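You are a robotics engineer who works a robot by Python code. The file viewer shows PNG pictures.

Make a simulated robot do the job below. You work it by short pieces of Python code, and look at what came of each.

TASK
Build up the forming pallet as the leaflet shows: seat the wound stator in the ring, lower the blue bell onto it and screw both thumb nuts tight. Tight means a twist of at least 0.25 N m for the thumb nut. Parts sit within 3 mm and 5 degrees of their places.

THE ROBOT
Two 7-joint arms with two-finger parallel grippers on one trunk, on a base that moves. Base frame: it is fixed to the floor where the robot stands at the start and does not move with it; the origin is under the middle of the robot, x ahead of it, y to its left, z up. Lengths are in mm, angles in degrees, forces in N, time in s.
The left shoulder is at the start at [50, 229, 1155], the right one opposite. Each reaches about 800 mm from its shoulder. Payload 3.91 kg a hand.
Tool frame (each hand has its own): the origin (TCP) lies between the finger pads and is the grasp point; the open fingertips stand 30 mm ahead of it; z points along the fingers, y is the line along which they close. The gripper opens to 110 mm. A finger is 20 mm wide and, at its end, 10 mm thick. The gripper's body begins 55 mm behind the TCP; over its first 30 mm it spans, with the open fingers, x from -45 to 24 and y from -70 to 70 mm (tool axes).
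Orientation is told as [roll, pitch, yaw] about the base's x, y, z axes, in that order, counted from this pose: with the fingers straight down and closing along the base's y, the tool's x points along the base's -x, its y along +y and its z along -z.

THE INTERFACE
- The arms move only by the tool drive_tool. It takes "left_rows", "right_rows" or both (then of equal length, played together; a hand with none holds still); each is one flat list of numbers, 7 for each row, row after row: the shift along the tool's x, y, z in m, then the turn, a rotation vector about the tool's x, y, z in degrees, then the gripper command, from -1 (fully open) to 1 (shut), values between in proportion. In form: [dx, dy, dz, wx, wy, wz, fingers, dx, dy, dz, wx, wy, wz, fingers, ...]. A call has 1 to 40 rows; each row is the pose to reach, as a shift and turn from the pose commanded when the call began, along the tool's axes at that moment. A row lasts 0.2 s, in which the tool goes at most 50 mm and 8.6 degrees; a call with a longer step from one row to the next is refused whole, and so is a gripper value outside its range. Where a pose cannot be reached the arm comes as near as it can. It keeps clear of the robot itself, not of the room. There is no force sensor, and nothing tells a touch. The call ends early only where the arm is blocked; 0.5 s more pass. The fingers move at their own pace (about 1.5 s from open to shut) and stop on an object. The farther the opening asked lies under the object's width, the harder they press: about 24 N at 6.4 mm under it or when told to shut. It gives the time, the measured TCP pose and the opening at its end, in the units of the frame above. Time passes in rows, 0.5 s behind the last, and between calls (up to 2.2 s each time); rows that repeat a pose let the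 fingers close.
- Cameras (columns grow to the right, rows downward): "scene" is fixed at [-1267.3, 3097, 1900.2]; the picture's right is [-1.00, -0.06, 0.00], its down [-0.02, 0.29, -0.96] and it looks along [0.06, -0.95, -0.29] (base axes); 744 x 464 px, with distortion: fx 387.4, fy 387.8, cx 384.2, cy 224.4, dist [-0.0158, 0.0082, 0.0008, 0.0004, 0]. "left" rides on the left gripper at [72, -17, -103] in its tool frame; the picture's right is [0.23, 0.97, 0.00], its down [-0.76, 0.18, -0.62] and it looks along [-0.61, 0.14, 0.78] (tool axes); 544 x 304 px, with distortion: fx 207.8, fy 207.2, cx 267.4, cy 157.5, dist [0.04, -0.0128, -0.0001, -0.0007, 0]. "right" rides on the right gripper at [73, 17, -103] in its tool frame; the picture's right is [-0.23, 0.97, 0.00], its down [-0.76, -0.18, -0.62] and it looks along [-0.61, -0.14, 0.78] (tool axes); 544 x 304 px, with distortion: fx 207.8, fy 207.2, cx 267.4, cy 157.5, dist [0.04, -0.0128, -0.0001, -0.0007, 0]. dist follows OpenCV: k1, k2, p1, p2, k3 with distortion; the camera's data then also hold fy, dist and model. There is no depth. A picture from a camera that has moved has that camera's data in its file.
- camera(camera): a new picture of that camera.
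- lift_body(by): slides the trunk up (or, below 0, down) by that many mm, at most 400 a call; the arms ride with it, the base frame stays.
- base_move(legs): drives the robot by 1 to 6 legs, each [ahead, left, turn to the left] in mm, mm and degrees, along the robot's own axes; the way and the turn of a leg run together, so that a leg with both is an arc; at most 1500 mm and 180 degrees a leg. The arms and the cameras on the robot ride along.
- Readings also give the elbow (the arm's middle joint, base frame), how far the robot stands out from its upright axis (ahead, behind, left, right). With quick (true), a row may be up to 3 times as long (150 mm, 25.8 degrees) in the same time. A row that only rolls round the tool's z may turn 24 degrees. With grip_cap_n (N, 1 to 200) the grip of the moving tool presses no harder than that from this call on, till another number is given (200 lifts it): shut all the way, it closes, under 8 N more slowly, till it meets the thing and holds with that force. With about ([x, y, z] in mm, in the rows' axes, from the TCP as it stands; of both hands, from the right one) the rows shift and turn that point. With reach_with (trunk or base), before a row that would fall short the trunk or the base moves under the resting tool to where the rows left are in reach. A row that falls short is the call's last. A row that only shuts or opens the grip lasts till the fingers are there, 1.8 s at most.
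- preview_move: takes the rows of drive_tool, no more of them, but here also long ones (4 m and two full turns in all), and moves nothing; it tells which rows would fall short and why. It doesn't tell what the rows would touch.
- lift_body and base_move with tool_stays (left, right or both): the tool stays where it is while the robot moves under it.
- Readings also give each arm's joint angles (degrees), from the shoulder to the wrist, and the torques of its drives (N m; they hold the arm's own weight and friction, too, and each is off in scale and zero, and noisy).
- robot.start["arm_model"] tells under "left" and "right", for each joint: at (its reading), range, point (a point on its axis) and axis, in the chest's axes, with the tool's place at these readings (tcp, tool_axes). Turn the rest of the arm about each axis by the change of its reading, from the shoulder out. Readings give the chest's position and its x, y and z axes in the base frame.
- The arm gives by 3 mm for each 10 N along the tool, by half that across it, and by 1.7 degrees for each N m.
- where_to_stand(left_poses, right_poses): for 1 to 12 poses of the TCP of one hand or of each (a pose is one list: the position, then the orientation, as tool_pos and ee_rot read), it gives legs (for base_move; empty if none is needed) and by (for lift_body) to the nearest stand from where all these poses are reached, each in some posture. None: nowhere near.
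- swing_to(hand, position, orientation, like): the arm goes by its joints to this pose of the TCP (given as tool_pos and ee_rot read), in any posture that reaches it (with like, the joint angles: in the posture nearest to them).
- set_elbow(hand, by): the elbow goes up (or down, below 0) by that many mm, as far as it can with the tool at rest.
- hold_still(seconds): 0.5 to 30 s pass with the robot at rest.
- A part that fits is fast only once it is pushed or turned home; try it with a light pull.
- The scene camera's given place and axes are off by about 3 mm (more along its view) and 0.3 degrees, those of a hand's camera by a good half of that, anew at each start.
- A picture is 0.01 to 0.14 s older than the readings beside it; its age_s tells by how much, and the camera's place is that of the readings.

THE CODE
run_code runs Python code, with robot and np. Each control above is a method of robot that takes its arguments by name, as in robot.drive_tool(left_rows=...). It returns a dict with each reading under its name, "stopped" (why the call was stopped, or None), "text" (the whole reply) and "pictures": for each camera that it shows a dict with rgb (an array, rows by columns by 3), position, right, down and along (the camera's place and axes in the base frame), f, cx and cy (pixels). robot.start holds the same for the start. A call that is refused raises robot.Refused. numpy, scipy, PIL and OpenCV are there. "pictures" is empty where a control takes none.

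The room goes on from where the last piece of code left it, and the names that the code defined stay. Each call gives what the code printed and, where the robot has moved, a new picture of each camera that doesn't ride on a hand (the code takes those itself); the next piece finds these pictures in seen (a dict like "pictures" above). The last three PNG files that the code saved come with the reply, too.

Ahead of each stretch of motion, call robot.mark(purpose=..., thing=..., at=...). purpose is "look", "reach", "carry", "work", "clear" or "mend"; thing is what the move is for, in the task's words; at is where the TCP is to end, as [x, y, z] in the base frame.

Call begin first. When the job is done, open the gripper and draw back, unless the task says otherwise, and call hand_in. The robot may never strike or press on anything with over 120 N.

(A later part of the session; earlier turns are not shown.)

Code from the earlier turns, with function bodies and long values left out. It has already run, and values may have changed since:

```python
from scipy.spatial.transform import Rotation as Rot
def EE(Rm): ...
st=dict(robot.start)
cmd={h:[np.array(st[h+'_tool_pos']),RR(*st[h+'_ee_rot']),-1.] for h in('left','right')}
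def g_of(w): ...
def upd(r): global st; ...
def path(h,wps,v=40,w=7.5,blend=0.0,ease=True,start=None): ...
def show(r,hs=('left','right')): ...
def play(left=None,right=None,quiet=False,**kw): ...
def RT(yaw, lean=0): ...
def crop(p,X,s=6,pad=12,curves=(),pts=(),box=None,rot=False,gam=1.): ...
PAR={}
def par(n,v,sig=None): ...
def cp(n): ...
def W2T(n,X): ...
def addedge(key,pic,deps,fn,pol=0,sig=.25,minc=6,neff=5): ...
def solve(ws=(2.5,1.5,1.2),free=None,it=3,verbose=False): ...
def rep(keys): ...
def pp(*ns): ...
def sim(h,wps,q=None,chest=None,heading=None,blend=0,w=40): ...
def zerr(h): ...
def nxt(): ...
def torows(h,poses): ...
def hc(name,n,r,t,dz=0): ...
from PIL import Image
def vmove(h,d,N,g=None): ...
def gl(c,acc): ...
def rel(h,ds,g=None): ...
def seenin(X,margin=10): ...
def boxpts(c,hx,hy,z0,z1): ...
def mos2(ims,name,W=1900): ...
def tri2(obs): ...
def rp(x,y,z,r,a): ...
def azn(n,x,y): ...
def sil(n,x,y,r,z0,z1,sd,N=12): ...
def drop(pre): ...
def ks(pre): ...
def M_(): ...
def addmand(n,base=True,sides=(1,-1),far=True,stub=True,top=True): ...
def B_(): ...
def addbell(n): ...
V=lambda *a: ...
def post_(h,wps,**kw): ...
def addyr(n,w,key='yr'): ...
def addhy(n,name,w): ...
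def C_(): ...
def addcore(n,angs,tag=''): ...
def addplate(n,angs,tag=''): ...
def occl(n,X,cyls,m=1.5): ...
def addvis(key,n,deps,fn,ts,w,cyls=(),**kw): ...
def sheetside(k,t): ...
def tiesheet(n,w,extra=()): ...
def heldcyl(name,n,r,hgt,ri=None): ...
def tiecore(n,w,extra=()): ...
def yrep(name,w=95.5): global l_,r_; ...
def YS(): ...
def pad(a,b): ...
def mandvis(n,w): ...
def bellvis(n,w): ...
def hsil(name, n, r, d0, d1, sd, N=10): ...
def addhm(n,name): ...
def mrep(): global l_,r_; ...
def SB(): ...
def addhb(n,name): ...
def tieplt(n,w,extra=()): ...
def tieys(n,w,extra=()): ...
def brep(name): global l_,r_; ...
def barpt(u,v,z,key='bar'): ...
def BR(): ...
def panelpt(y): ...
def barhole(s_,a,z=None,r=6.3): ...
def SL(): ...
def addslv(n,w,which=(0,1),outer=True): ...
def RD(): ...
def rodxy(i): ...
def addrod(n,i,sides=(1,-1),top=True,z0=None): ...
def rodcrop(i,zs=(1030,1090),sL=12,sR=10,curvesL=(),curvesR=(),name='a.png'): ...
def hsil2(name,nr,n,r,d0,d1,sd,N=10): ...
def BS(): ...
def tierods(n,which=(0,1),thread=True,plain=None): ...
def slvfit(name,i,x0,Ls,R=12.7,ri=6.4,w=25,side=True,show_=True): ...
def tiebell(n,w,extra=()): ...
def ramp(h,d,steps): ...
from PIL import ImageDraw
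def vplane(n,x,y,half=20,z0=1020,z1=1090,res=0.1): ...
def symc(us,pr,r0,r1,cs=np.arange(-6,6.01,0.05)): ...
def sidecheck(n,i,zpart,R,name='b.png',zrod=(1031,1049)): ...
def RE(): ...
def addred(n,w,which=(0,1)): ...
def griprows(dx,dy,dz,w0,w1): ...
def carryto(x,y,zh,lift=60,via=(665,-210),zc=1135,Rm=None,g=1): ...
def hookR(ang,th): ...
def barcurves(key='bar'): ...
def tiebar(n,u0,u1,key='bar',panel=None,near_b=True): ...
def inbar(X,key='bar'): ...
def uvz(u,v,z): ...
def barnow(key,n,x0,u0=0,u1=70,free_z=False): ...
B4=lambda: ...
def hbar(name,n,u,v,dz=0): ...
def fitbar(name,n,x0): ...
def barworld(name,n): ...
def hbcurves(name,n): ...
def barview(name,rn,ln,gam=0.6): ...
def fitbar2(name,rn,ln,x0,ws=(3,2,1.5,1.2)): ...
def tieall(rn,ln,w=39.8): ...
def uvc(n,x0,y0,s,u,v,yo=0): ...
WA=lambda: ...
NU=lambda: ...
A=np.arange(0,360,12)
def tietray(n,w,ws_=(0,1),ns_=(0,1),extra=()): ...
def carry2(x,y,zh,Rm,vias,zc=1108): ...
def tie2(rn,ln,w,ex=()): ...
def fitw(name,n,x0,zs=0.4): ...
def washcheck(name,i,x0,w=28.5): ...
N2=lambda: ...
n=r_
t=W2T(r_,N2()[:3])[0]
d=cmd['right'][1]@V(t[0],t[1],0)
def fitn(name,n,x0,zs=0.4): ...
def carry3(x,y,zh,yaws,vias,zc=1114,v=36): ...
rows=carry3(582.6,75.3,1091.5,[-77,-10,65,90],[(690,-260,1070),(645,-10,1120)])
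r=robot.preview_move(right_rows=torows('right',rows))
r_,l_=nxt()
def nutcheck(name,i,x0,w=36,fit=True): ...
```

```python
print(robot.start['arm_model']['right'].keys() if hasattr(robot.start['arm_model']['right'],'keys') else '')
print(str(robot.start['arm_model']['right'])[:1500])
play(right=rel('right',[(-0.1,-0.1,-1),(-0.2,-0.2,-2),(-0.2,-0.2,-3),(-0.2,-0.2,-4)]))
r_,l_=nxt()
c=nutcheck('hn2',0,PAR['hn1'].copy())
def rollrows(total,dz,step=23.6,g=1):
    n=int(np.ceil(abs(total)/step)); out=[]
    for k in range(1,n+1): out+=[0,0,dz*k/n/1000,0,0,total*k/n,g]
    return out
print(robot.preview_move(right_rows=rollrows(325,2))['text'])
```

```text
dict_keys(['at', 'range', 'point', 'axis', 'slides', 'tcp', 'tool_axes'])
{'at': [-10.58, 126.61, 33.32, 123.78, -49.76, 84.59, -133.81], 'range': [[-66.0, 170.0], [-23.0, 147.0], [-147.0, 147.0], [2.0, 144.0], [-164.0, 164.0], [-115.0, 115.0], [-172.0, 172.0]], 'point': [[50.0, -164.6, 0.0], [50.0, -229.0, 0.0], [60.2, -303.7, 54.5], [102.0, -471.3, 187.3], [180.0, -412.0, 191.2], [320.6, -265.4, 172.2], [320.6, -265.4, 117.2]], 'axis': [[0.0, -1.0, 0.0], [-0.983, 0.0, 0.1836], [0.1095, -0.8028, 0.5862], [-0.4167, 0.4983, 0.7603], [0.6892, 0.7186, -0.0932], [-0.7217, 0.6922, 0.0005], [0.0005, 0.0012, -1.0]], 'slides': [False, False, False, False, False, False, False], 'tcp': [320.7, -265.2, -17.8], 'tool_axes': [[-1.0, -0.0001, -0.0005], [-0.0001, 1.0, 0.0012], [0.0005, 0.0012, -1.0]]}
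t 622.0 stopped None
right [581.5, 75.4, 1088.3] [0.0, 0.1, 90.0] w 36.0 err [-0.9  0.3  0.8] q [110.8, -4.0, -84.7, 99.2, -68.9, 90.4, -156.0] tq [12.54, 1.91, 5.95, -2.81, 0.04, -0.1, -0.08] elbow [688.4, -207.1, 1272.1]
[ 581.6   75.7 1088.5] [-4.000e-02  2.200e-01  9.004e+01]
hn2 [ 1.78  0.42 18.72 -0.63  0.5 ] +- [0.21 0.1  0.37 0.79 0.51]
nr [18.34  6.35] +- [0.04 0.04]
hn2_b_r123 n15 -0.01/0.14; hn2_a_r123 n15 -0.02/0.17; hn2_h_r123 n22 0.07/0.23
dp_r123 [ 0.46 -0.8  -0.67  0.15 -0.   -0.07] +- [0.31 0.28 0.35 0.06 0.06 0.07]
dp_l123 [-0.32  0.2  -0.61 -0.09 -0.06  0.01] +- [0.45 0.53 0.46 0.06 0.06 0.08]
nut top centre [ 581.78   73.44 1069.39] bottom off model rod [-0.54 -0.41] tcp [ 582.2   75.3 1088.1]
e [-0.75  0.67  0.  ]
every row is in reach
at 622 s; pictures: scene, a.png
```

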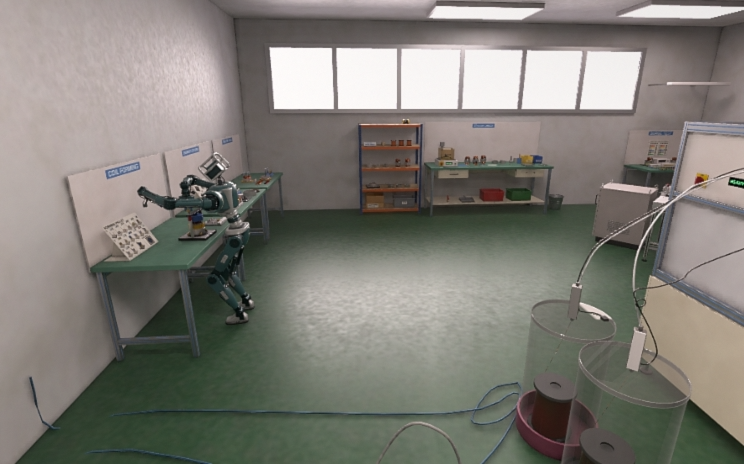

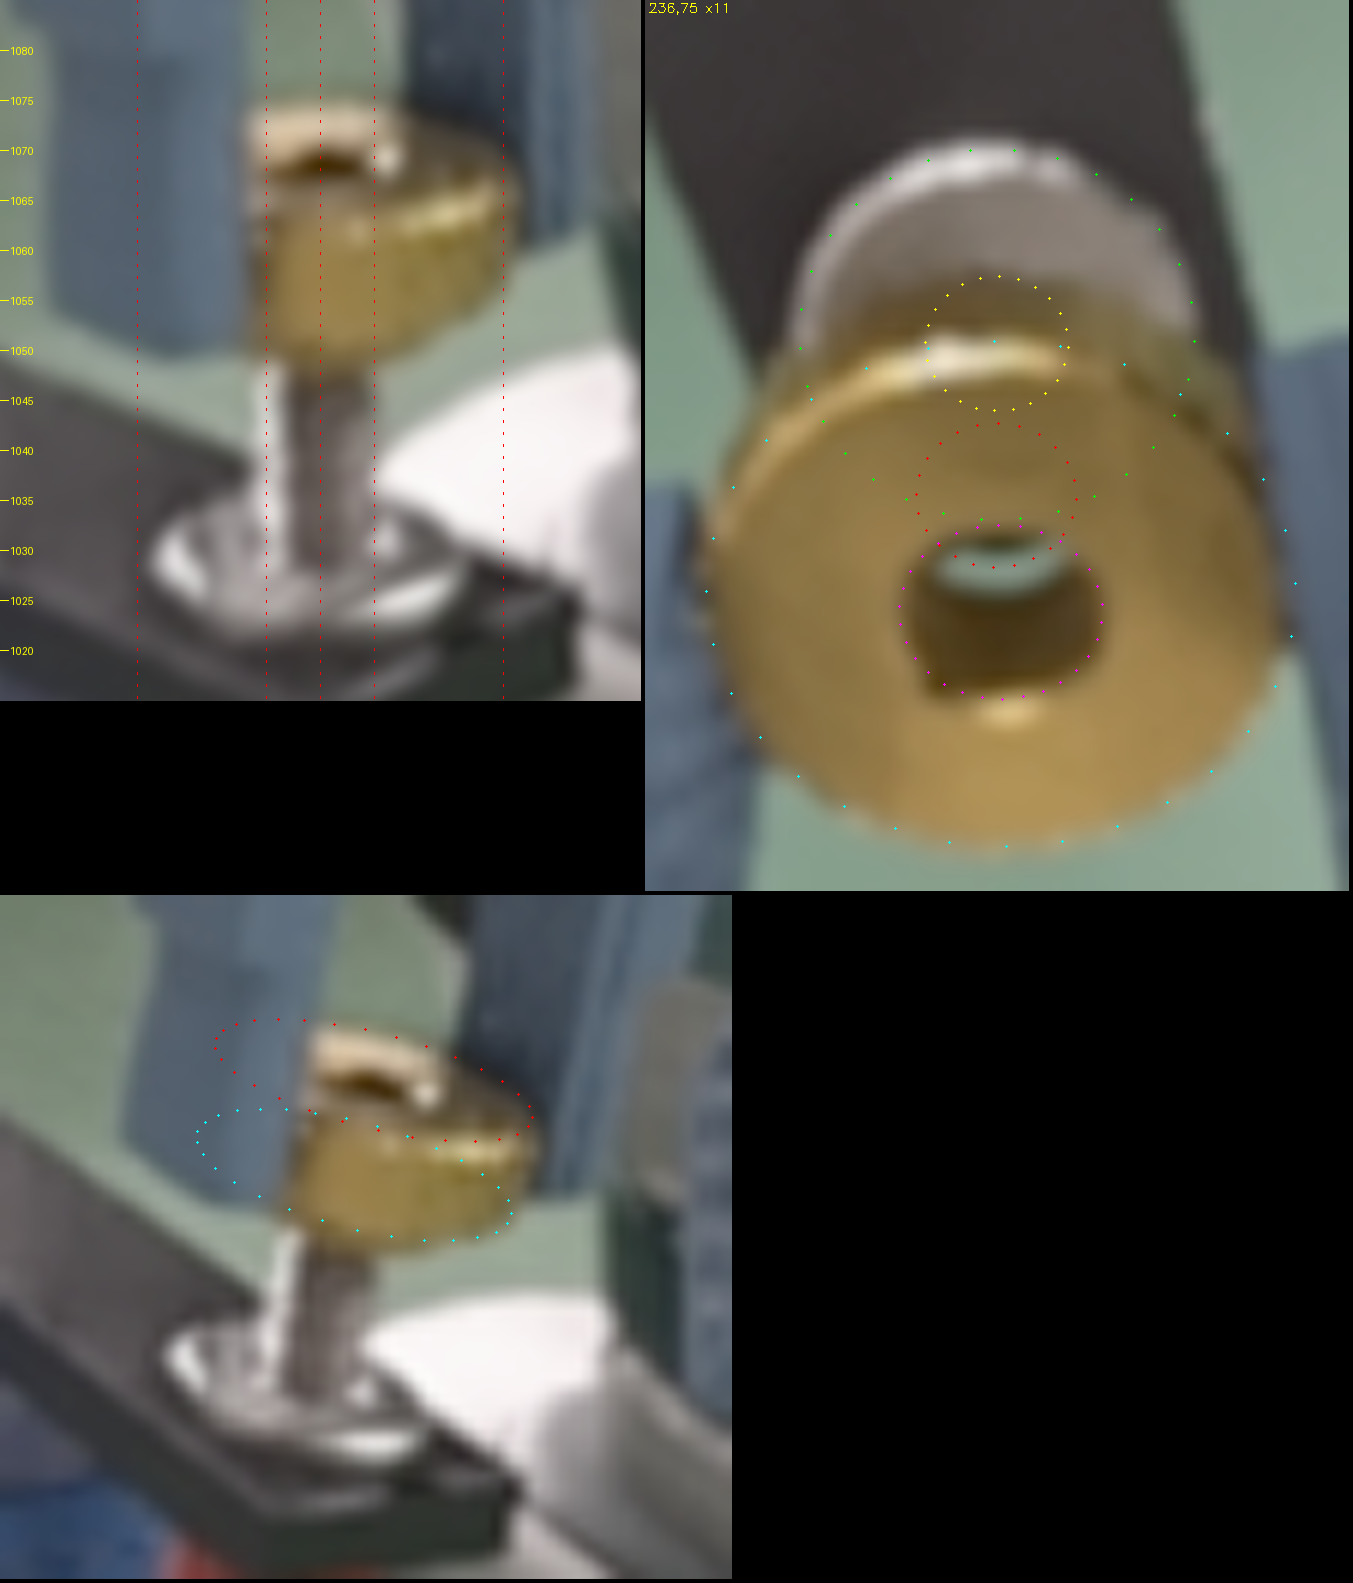

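```python
play(right=rel('right',[(0.3,-0.6,-0.8),(0.4,-0.7,-2),(0.4,-0.7,-3.2),(0.4,-0.7,-4)]))
r_,l_=nxt()
c=nutcheck('hn3',0,PAR['hn2'].copy())
```

```text
t 623.0 stopped None
right [580.7, 73.7, 1084.2] [0.0, 0.1, 90.0] w 36.0 err [-2.1 -0.7  0.7] q [110.4, -3.9, -85.0, 99.8, -69.3, 90.0, -155.8] tq [12.53, 1.82, 6.02, -2.74, 0.04, -0.1, -0.07] elbow [689.2, -205.3, 1268.9]
[ 581.    73.5 1084.5] [-7.000e-02  2.400e-01  9.004e+01]
hn3 [ 1.75  0.4  18.65 -0.79  0.54] +- [0.21 0.1  0.37 0.8  0.5 ]
nr [18.35  6.31] +- [0.04 0.04]
hn3_b_r124 n15 0.00/0.13; hn3_a_r124 n15 -0.14/0.14; hn3_h_r124 n23 0.14/0.24
dp_r124 [ 0.91  0.83 -0.57  0.21  0.05 -0.04] +- [0.3  0.28 0.35 0.06 0.06 0.07]
dp_l124 [-0.3   0.25 -0.64 -0.09 -0.06  0.  ] +- [0.45 0.53 0.46 0.06 0.06 0.08]
nut top centre [ 581.78   72.36 1065.64] bottom off model rod [-0.57 -1.5 ] tcp [ 582.1   74.2 1084.3]
e [-0.75  0.67  0.  ]
at 623 s; pictures: scene, a.png
```

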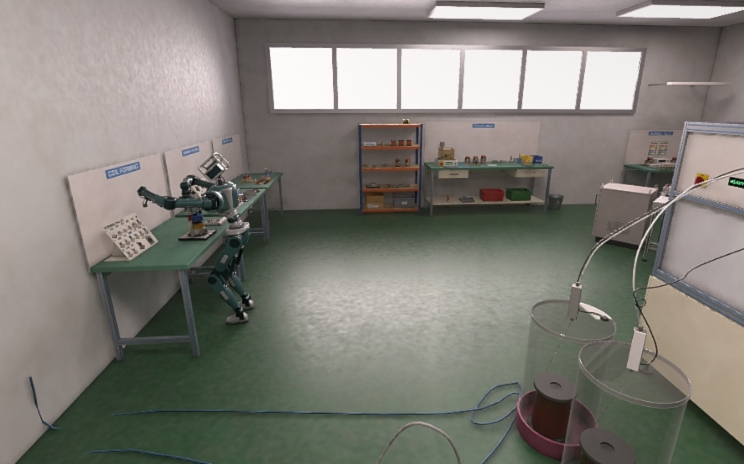

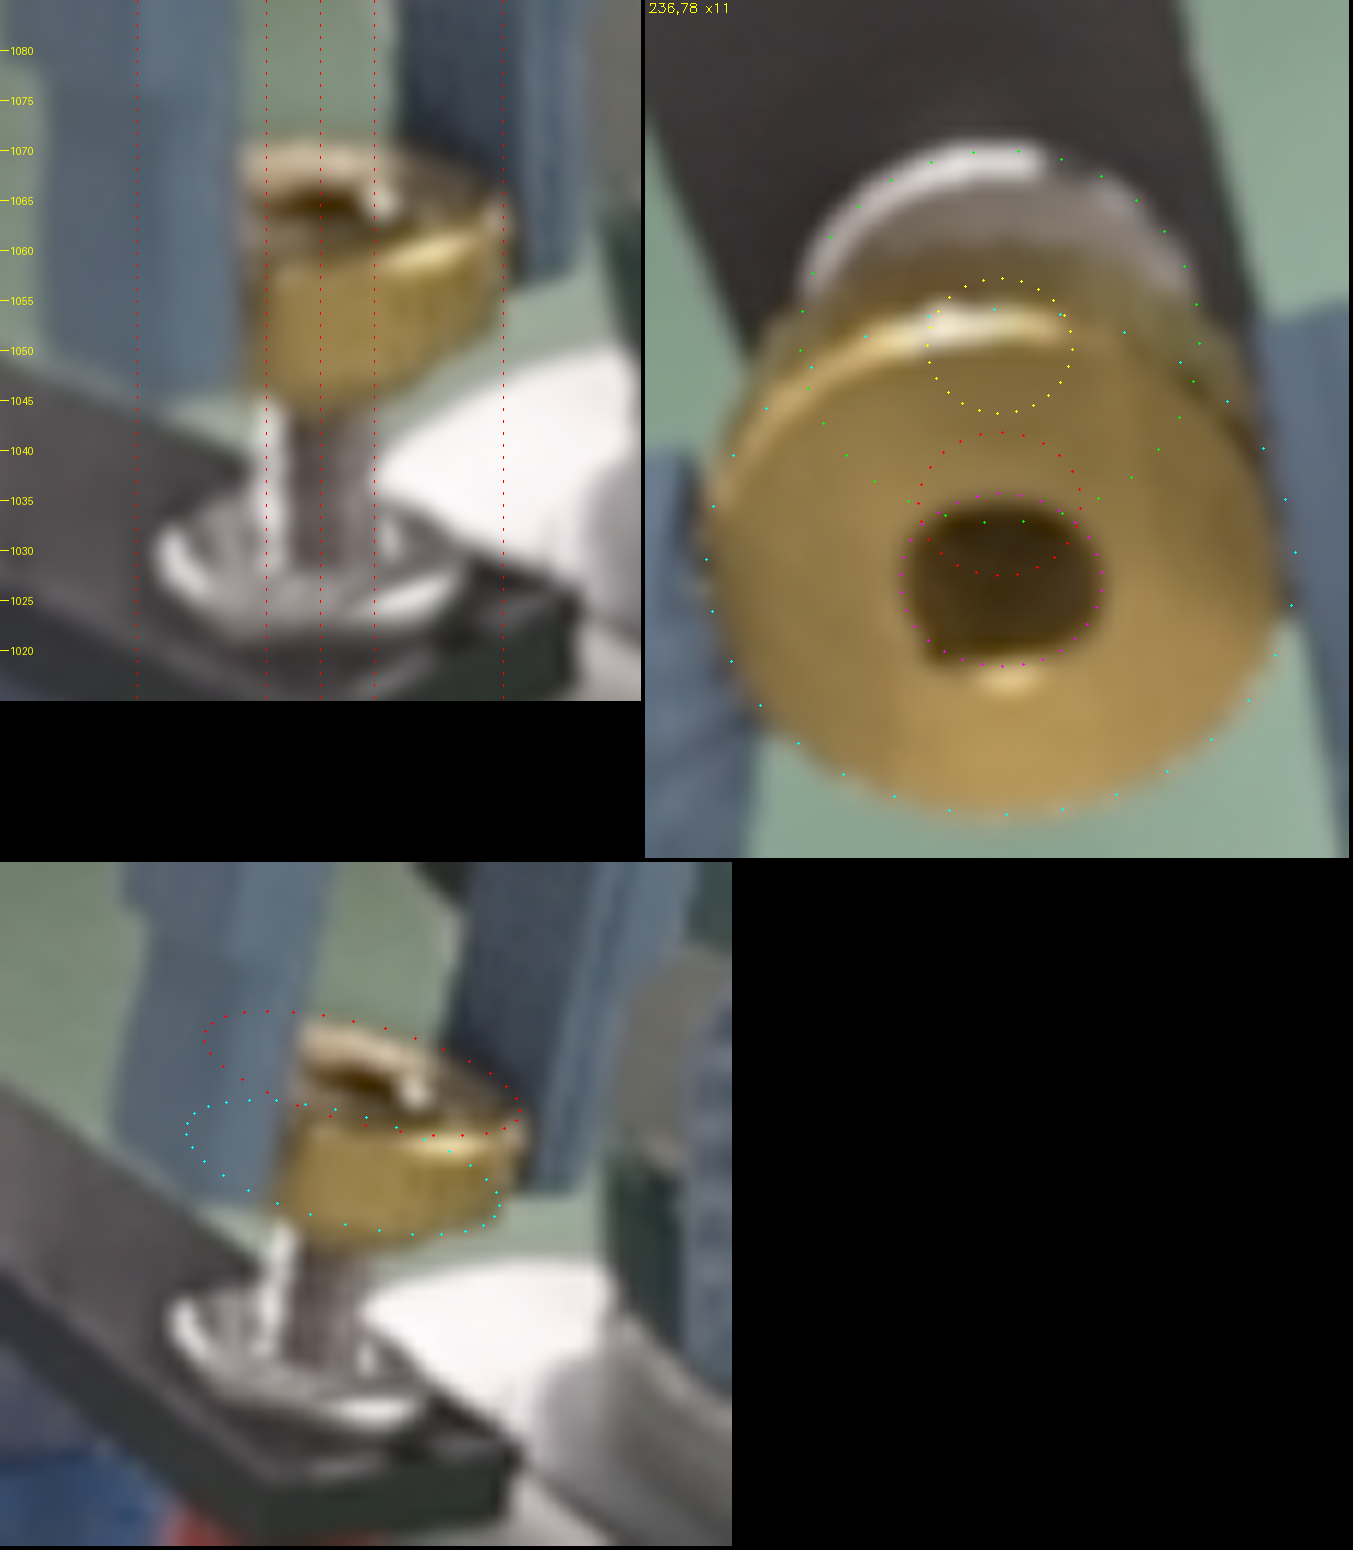

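```python
for k in range(4):
    play(right=rel('right',[(0.05,0.05,-1.3),(0.1,0.1,-2.8),(0.1,0.1,-4)]))
    if zerr('right')>2.3 or st['right_joint torques'][0]<11.3: break
r_,l_=nxt()
c=nutcheck('hn4',0,PAR['hn3'].copy())
```

```text
t 623.8 stopped None
right [582.6, 74.7, 1082.1] [0.0, 0.1, 90.0] w 36.0 err [-0.3  0.2  2.6] q [110.0, -3.9, -85.4, 99.9, -69.7, 89.7, -155.8] tq [12.31, 1.88, 5.63, -3.12, -0.06, -0.05, -0.1] elbow [690.5, -206.6, 1268.2]
[ 582.2   74.5 1081.8] [-5.000e-02  2.000e-01  9.002e+01]
hn4 [ 1.78  0.42 18.57 -0.57  0.5 ] +- [0.21 0.1  0.36 0.78 0.5 ]
nr [18.36  6.29] +- [0.03 0.03]
hn4_b_r125 n15 0.01/0.14; hn4_a_r125 n16 -0.13/0.14; hn4_h_r125 n23 0.11/0.23
dp_r125 [ 0.86  0.11 -0.72  0.12  0.04 -0.07] +- [0.3  0.27 0.34 0.06 0.06 0.07]
dp_l125 [-0.28  0.13 -0.65 -0.08 -0.06  0.01] +- [0.44 0.52 0.46 0.06 0.06 0.08]
nut top centre [ 582.29   72.66 1062.27] bottom off model rod [-0.01 -1.18] tcp [ 582.7   74.5 1080.8]
e [-0.75  0.67  0.  ]
at 624 s; pictures: scene, a.png
```

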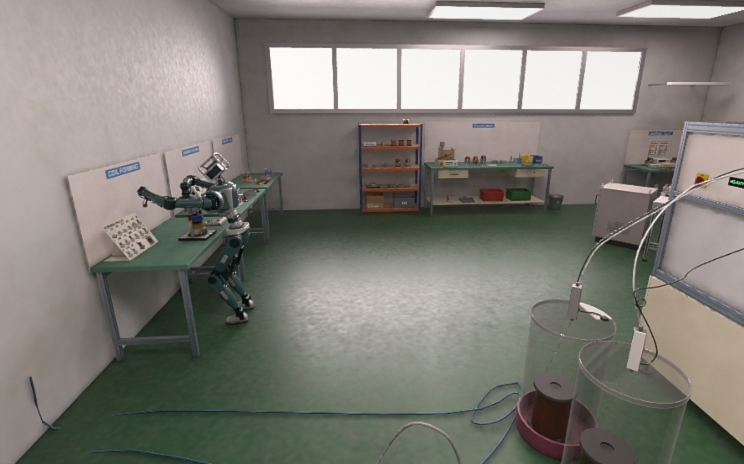

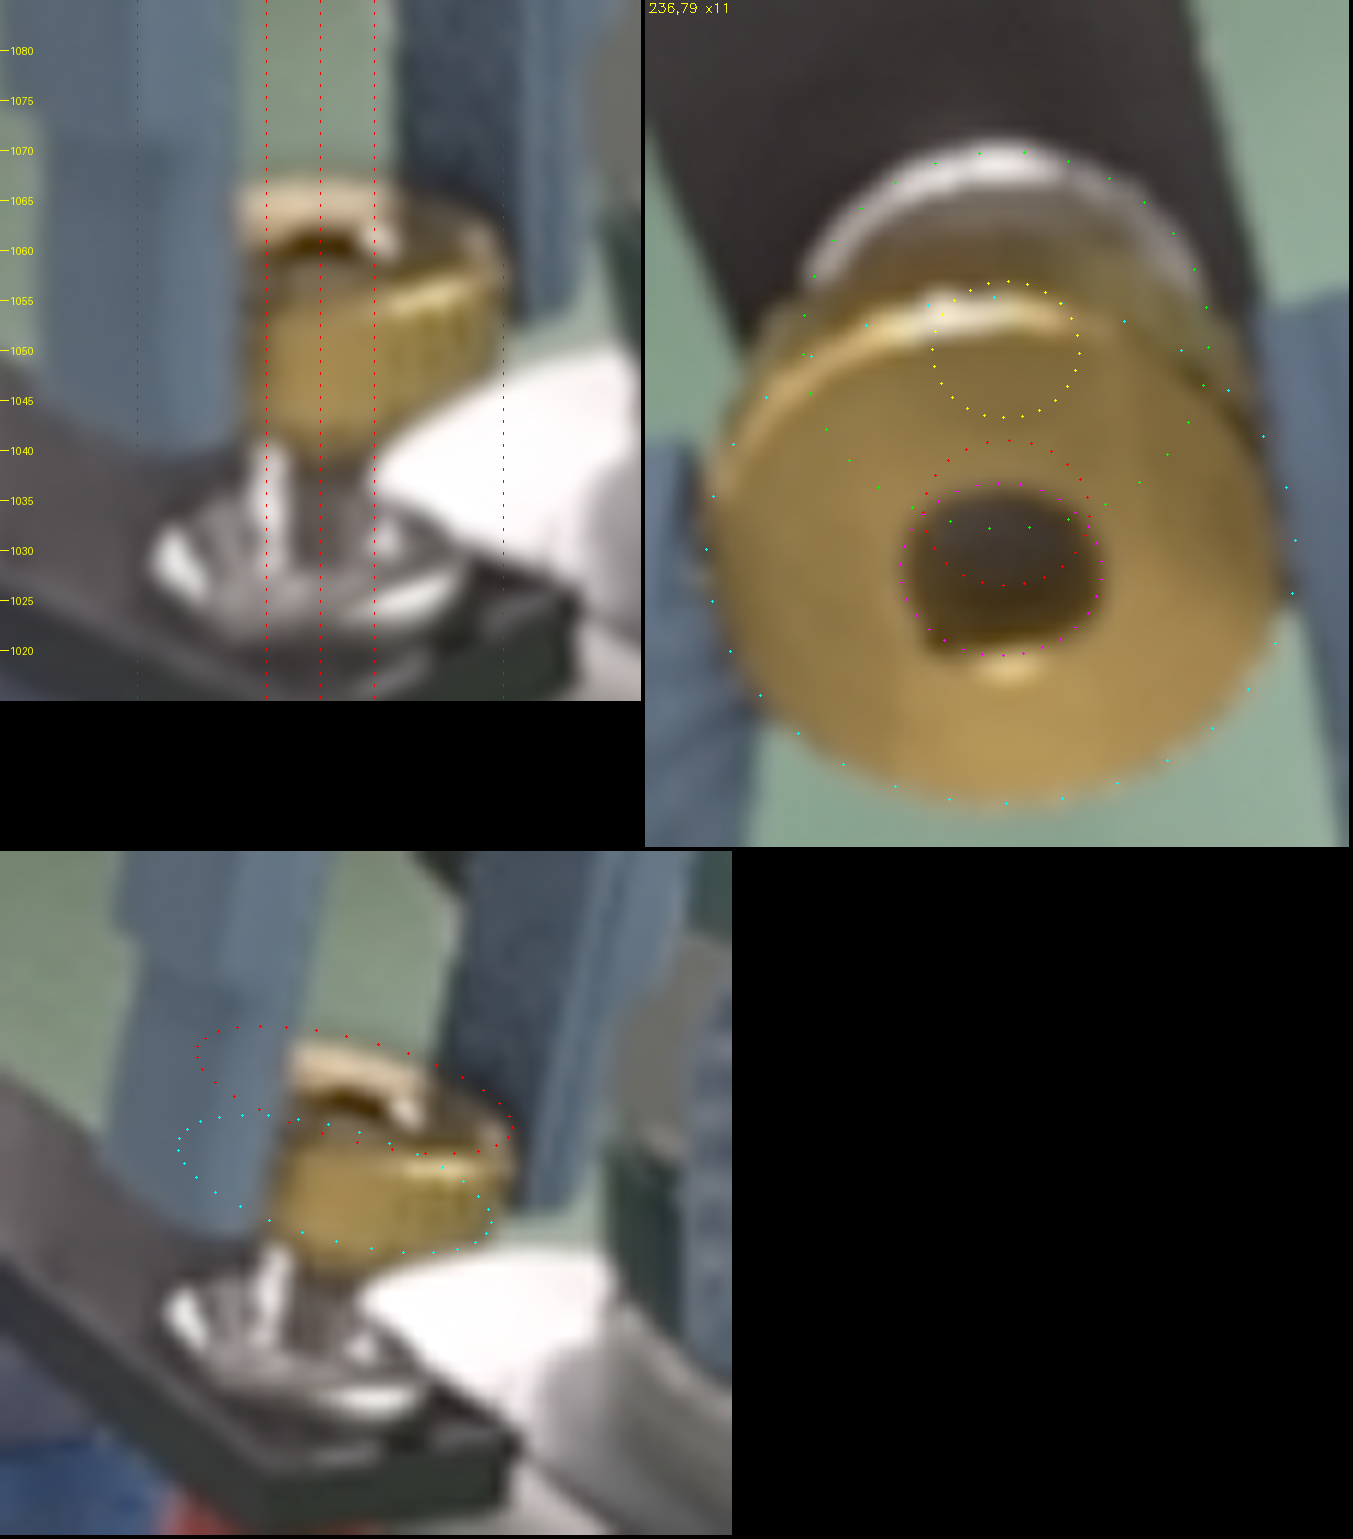

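```python
for k in range(4):
    play(right=rel('right',[(0,0,-1.3),(0,0,-2.8),(0,0,-4)]))
    if st['right_joint torques'][0]<11.3 or zerr('right')>3.2: break
r_,l_=nxt()
c=nutcheck('hn5',0,PAR['hn4'].copy())
```

```text
t 624.7 stopped None
right [581.2, 74.5, 1075.6] [0.1, 0.0, 90.0] w 36.0 err [-1.7  0.   0.1] q [109.5, -3.9, -85.9, 100.3, -70.3, 89.2, -155.6] tq [13.77, 1.97, 5.78, -2.97, -0.03, 0.18, -0.07] elbow [689.7, -206.5, 1261.3]
t 625.6 stopped None
right [582.7, 74.3, 1073.5] [0.0, 0.0, 90.0] w 35.7 err [-0.2 -0.2  2. ] q [109.4, -3.9, -86.0, 100.5, -70.4, 89.0, -155.5] tq [10.61, 2.17, 3.86, -1.39, 0.16, 0.24, -0.07] elbow [689.7, -206.5, 1261.3]
[ 582.9   75.  1073.8] [-4.000e-02  1.000e-01  9.004e+01]
hn5 [ 1.86  0.2  18.61 -0.74  0.63] +- [0.22 0.11 0.37 0.81 0.48]
nr [18.36  6.3 ] +- [0.03 0.03]
hn5_b_r126 n15 0.06/0.13; hn5_a_r126 n15 0.03/0.15; hn5_h_r126 n15 -0.03/0.12
dp_r126 [-0.47 -1.17 -0.62  0.16  0.14 -0.1 ] +- [0.3  0.27 0.33 0.06 0.06 0.07]
dp_l126 [-0.3   0.21 -0.62 -0.09 -0.05  0.01] +- [0.44 0.52 0.46 0.06 0.06 0.08]
nut top centre [ 582.33   72.72 1054.93] bottom off model rod [-0.06 -1.12] tcp [ 582.6   74.6 1073.5]
e [-0.75  0.67  0.  ]
at 626 s; pictures: scene, a.png
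```

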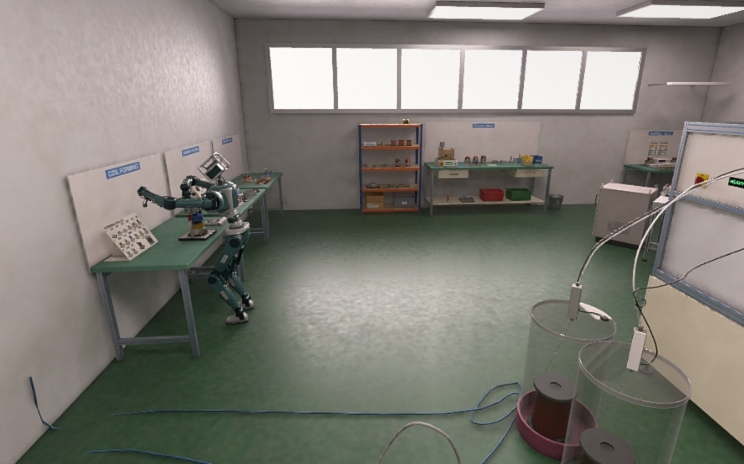

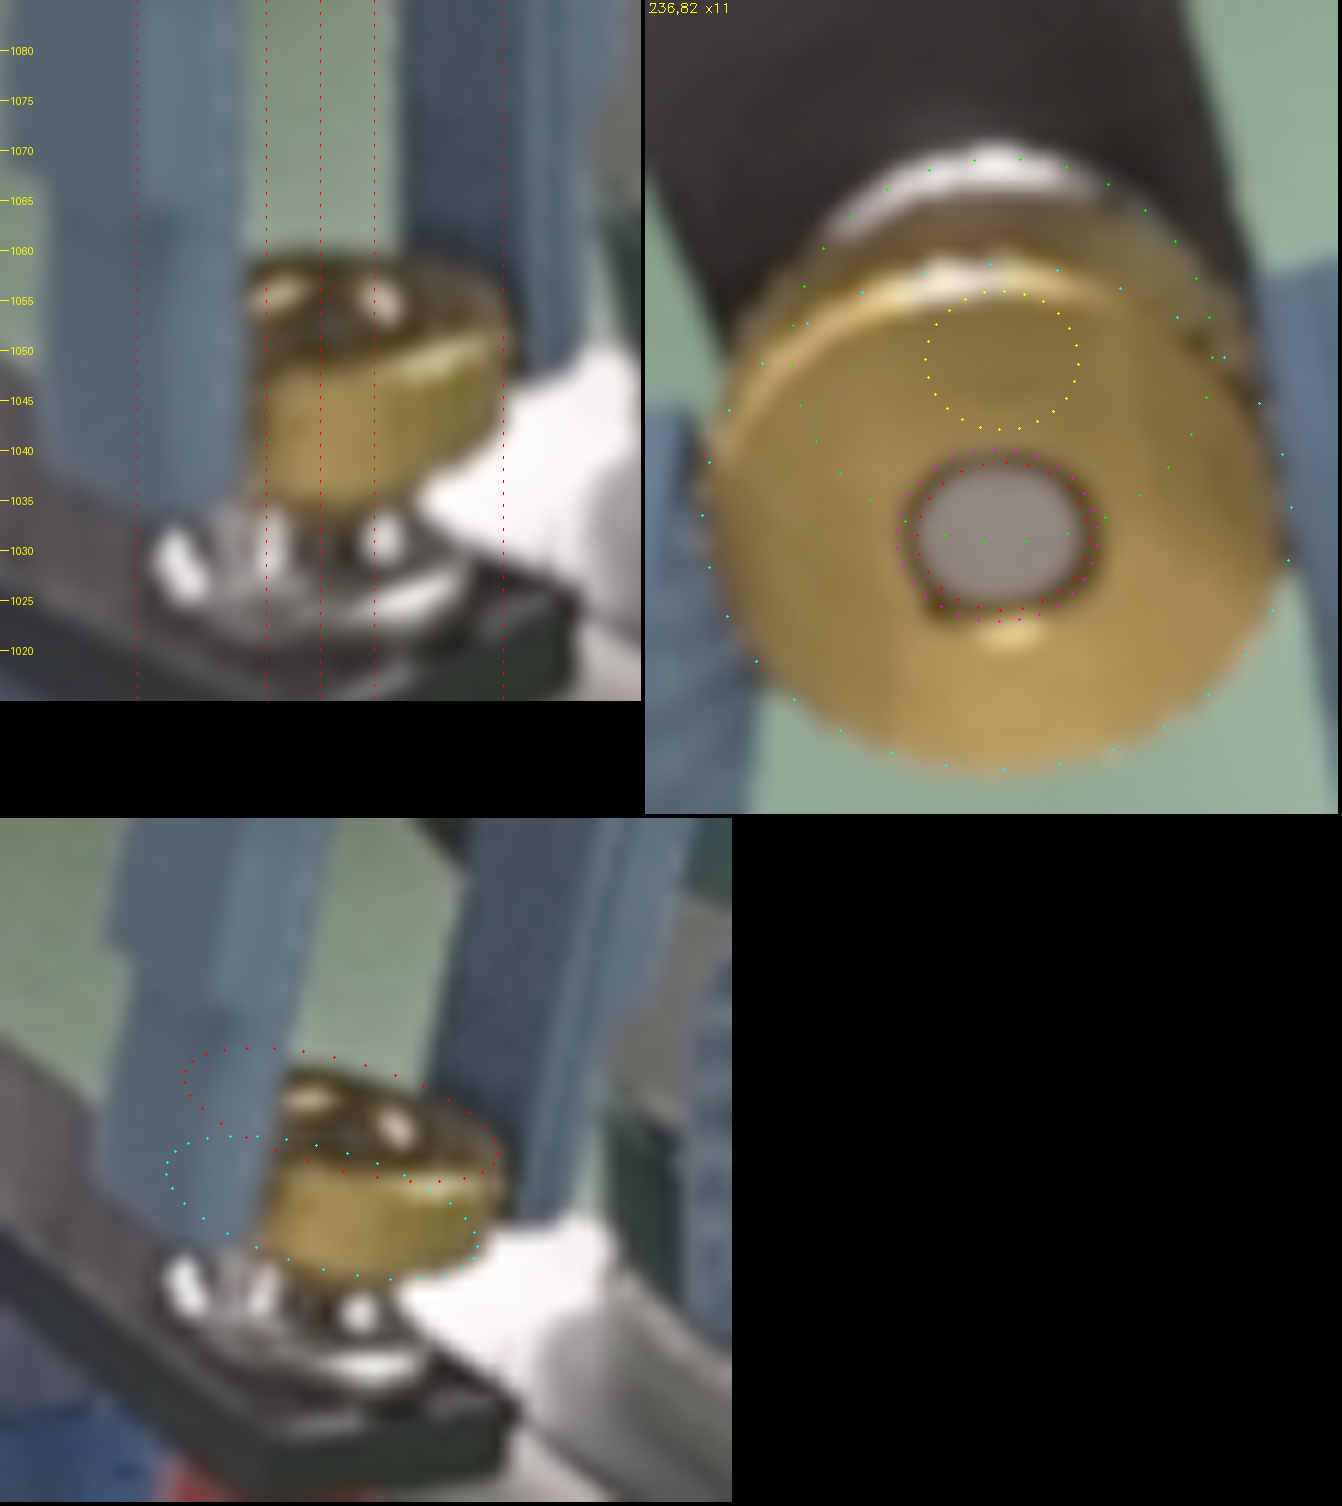

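```python
def rollraw(angs,dzs,gs,c=(0,0),dxy=None):
    """angs about tool z (deg, +=clockwise from above), dzs mm along tool z; about point c (tool xy); dxy: base-frame shift list"""
    p0,R0_,_=cmd['right']; c=V(c[0],c[1],0); flat=[]
    for k,(a,dz,g) in enumerate(zip(angs,dzs,gs)):
        Q=Rot.from_euler('z',a,degrees=True).as_matrix(); s=c-Q@c+V(0,0,dz)
        if dxy is not None: s=s+R0_.T@V(dxy[k][0],dxy[k][1],0)
        flat+=[float(s[0]/1000),float(s[1]/1000),float(s[2]/1000),0.,0.,float(a),float(g)]
    return flat,[p0+R0_@s,R0_@Q,g]
def doroll(angs,dzs,gs,c=(0,0),dxy=None,**kw):
    flat,end=rollraw(angs,dzs,gs,c,dxy)
    r=robot.drive_tool(right_rows=flat,**kw); upd(r); cmd['right']=end
    if r['stopped']: print(r['text'])
    show(r,['right']); return r
def prof(total,mx=23.8):
    n=int(np.ceil(abs(total)/mx+0.9)); w=np.ones(n); w[0]=w[-1]=0.55
    return np.cumsum(w)/w.sum()*total
robot.mark(purpose='work',thing='first thumb nut',at=[582.5,74,1066])
a=prof(320); print(np.diff(np.r_[0,a]).round(1))
try:
    r=doroll(a,2.0*a/320,[1]*len(a),c=(1.0,0))
except robot.Refused as e: print('refused',e)
r_,l_=nxt()
c=nutcheck('hn6',0,PAR['hn5'].copy())
```

```text
[12.5 22.7 22.7 22.7 22.7 22.7 22.7 22.7 22.7 22.7 22.7 22.7 22.7 22.7
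 12.5]
t 629.0 stopped None
right [580.7, 75.0, 1072.6] [-0.3, 0.2, 129.9] w 35.7 err [-1.6  0.7  3.1] q [149.0, -12.2, -116.9, 100.9, -27.0, 56.9, 136.8] tq [7.99, 5.3, 1.37, -3.95, 0.06, 0.1, -0.04] elbow [555.0, -186.4, 1409.2]
[ 581.4   74.9 1073. ] [ -0.33   0.22 129.93]
hn6 [ 1.8   0.1  18.51  0.51  0.66] +- [0.21 0.1  0.37 0.8  0.49]
nr [18.36  6.31] +- [0.03 0.03]
hn6_b_r127 n15 -0.04/0.15; hn6_a_r127 n17 -0.07/0.27; hn6_h_r127 n19 -0.03/0.23
dp_r127 [-0.12 -0.62 -0.96  0.06  0.13  0.01] +- [0.26 0.31 0.32 0.07 0.06 0.07]
dp_l127 [-0.54  0.16 -0.53 -0.07 -0.09  0.01] +- [0.44 0.52 0.46 0.06 0.06 0.08]
nut top centre [ 583.19   72.82 1053.92] bottom off model rod [ 1.35 -0.86] tcp [ 582.    74.2 1072.4]
e [-0.75  0.67  0.  ]
at 629 s; pictures: scene, a.png
```

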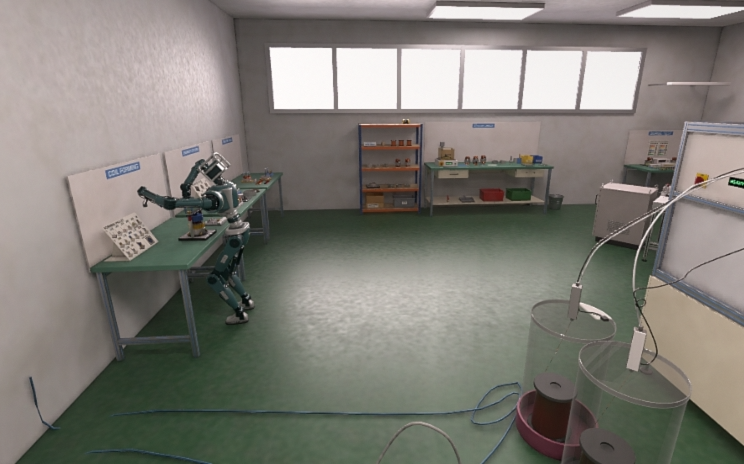

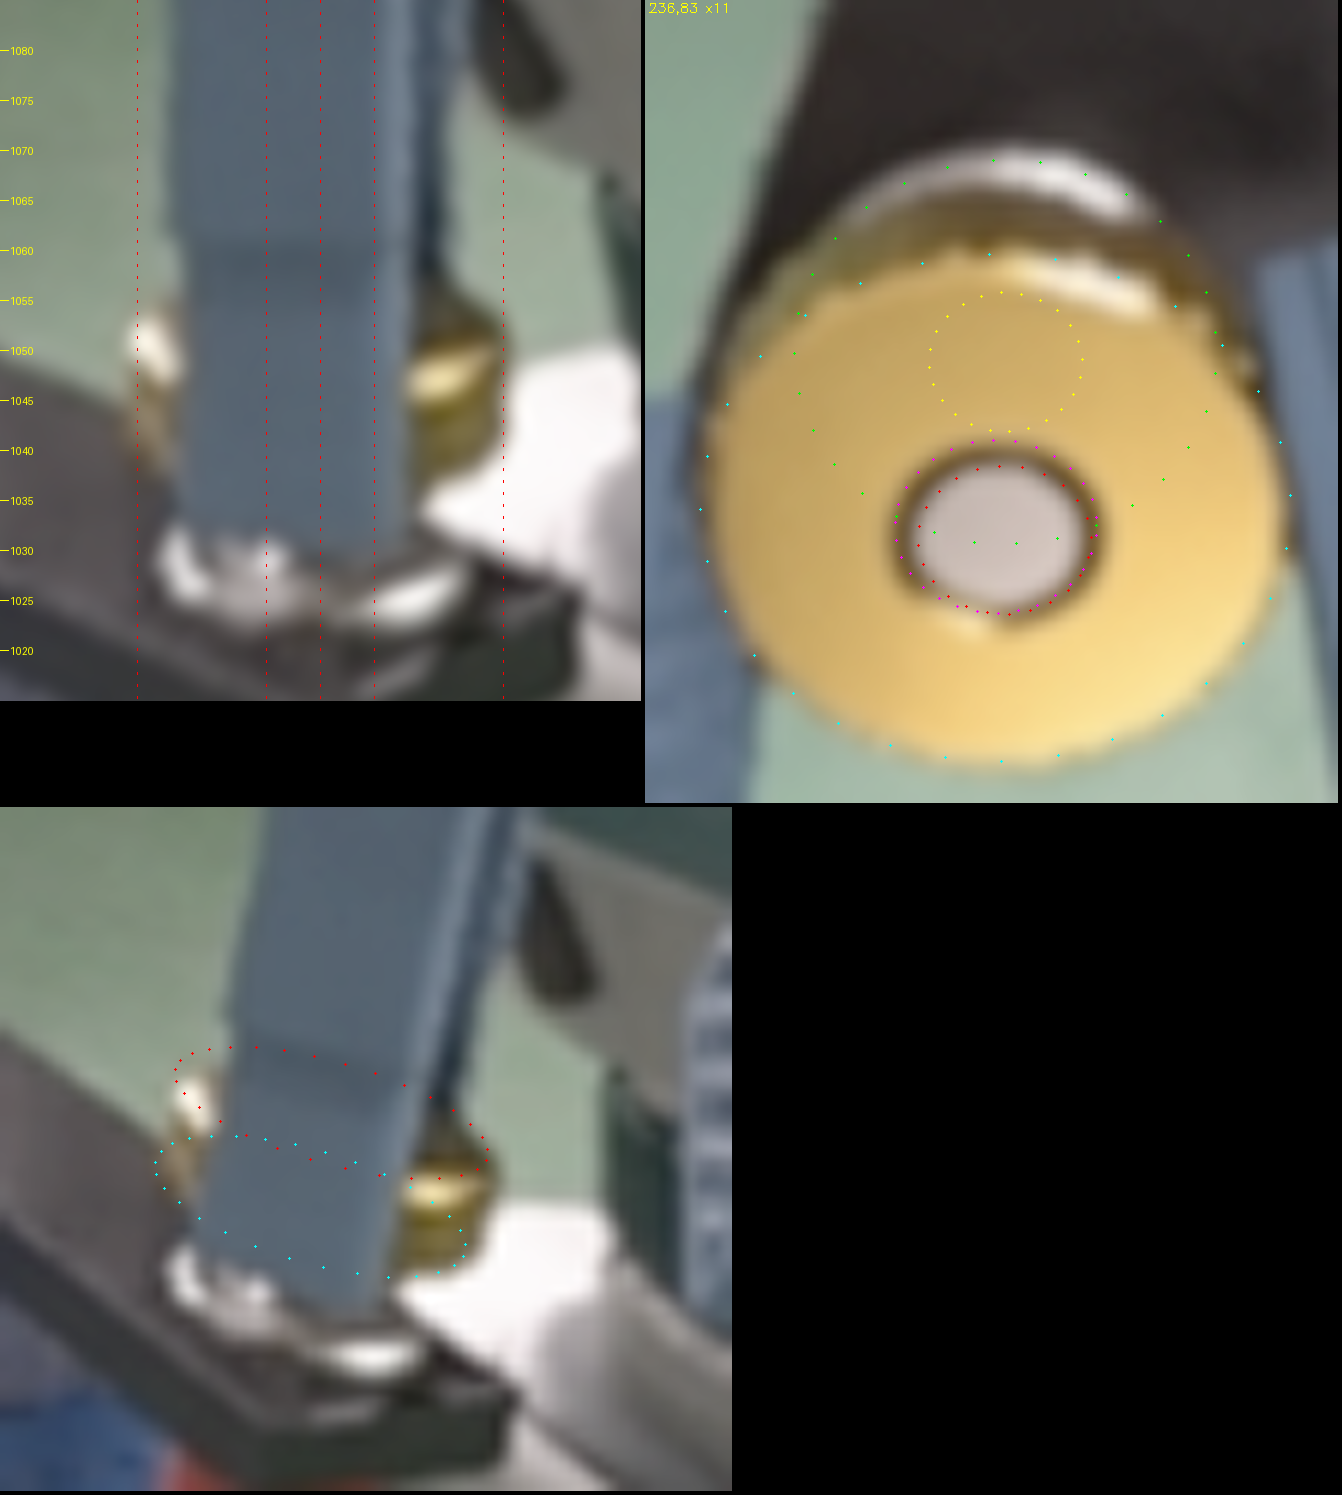

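```python
def stroke(back,fwd,axis=None,z=None,pitch=1.5,wopen=46):
    p0=cmd['right'][0].copy()
    d=np.zeros(2) if axis is None else np.array(axis)-p0[:2]
    dz0=0 if z is None else p0[2]-z
    ab=prof(-back); af=prof(fwd); go=g_of(wopen)
    angs=[0]+list(ab)+[-back]+list(-back+af)
    t=np.minimum(1,2*ab/ab[-1])
    dzs=[0]+list(dz0*t)+[dz0]+list(dz0+pitch*af/360)
    dxy=[(0,0)]+[tuple(d*k) for k in t]+[tuple(d)]*(1+len(af))
    gs=[go]*(1+len(ab))+[1]*(1+len(af))
    return doroll(angs,dzs,gs,dxy=dxy)
print(cmd['right'][0])
r=stroke(270,270,axis=(582.9,73.9),z=1071.3)
r_,l_=nxt()
c=nutcheck('hn7',0,[0.8,0.2,18.6,0,0])
```

```text
[ 582.25721239   74.26604444 1069.5       ]
t 636.0 stopped None
right [581.6, 74.5, 1069.8] [-0.2, -0.3, 129.9] w 35.7 err [-1.3  0.6 -0.4] q [147.4, -11.4, -116.0, 101.1, -29.1, 57.2, 138.2] tq [9.89, 6.55, 1.22, -6.21, -0.37, 0.14, -0.03] elbow [566.2, -189.5, 1407.3]
[ 581.9   74.8 1070.6] [ -0.23  -0.2  129.92]
hn7 [ 1.18  0.14 18.55  0.54 -0.37] +- [0.21 0.1  0.36 0.79 0.5 ]
nr [18.36  6.3 ] +- [0.02 0.03]
hn7_b_r128 n15 -0.08/0.11; hn7_a_r128 n17 0.02/0.24; hn7_h_r128 n22 0.04/0.21
dp_r128 [ 0.12 -0.95 -1.29  0.12  0.18  0.09] +- [0.29 0.31 0.32 0.08 0.06 0.09]
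dp_l128 [-0.5   0.08 -0.52 -0.06 -0.09 -0.  ] +- [0.44 0.52 0.46 0.06 0.06 0.08]
nut top centre [ 582.98   73.19 1051.56] bottom off model rod [ 0.86 -0.19] tcp [ 582.3   74.1 1070.1]
e [-0.75  0.67  0.  ]
at 636 s; pictures: scene, a.png
```

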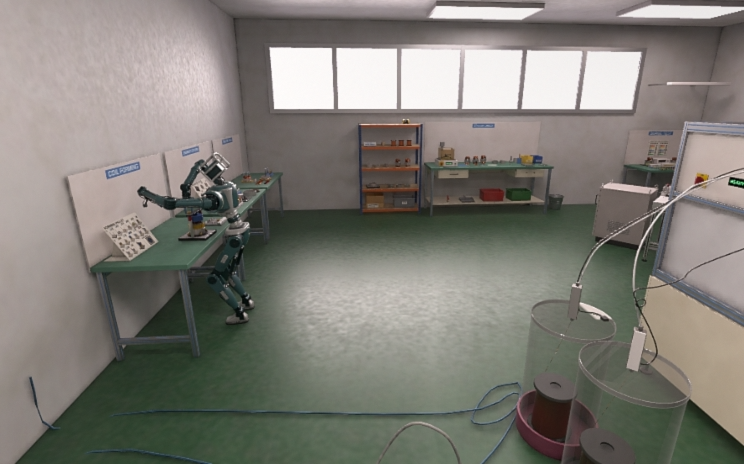

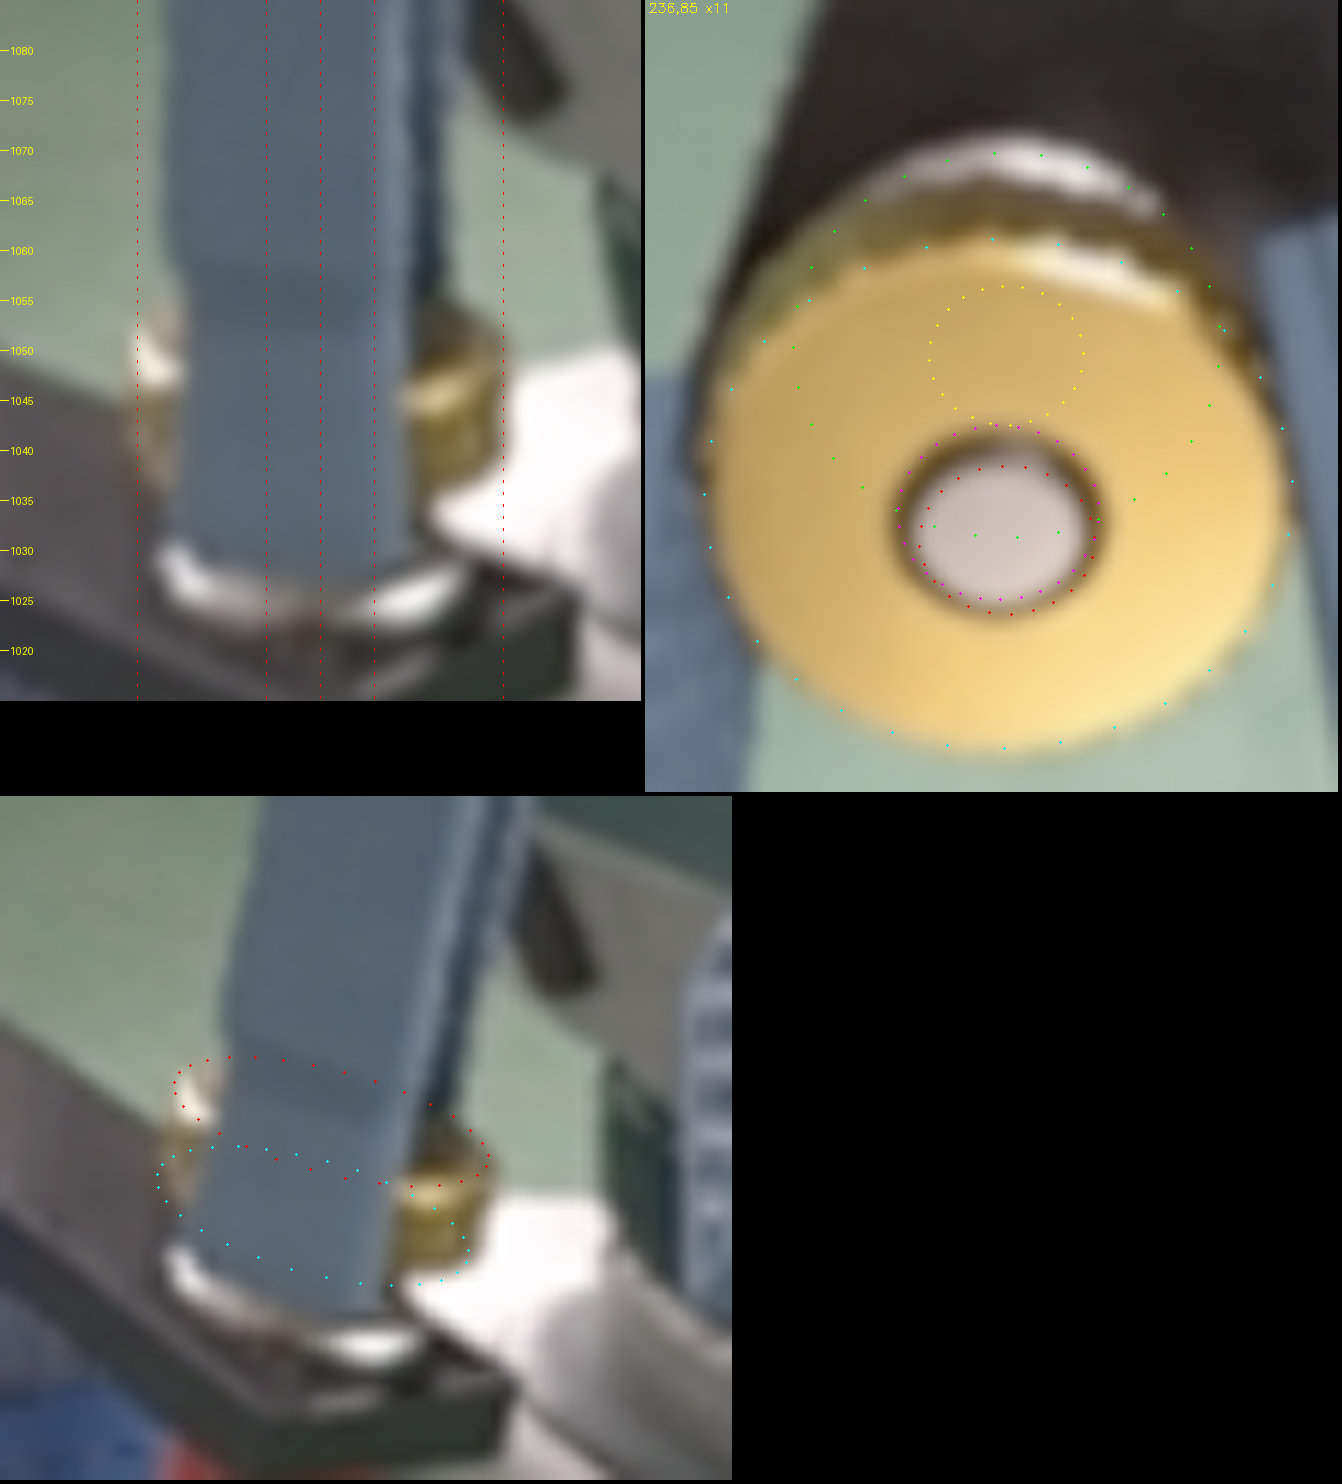

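```python
r=stroke(270,270,axis=(582.9,73.9),z=1069.5,pitch=2.3)
r_,l_=nxt()
c=nutcheck('hn8',0,[1.0,0.2,18.6,0,0])
```

```text
t 643.1 stopped None
right [581.9, 73.5, 1069.7] [-0.1, -0.4, 129.8] w 35.7 err [-1.  -0.4  1.9] q [146.5, -11.1, -115.6, 101.2, -30.3, 57.3, 139.3] tq [9.65, 4.9, 0.8, -4.8, -0.33, 0.18, -0.04] elbow [569.9, -192.0, 1404.5]
[ 581.9   74.2 1069.7] [ -0.15  -0.35 129.77]
hn8 [ 0.89  0.09 18.4   0.63 -0.49] +- [0.21 0.1  0.36 0.8  0.5 ]
nr [18.36  6.32] +- [0.02 0.03]
hn8_b_r129 n15 -0.10/0.13; hn8_a_r129 n18 -0.05/0.15; hn8_h_r129 n21 -0.17/0.22
dp_r129 [ 0.7  -1.27 -0.76  0.07  0.08  0.1 ] +- [0.29 0.31 0.32 0.08 0.06 0.09]
dp_l129 [-0.46  0.09 -0.51 -0.07 -0.08 -0.  ] +- [0.45 0.53 0.46 0.06 0.06 0.08]
nut top centre [ 582.98   72.95 1050.57] bottom off model rod [ 0.84 -0.37] tcp [ 582.5   73.6 1069. ]
e [-0.75  0.67  0.  ]
at 643 s; pictures: scene, a.png
```

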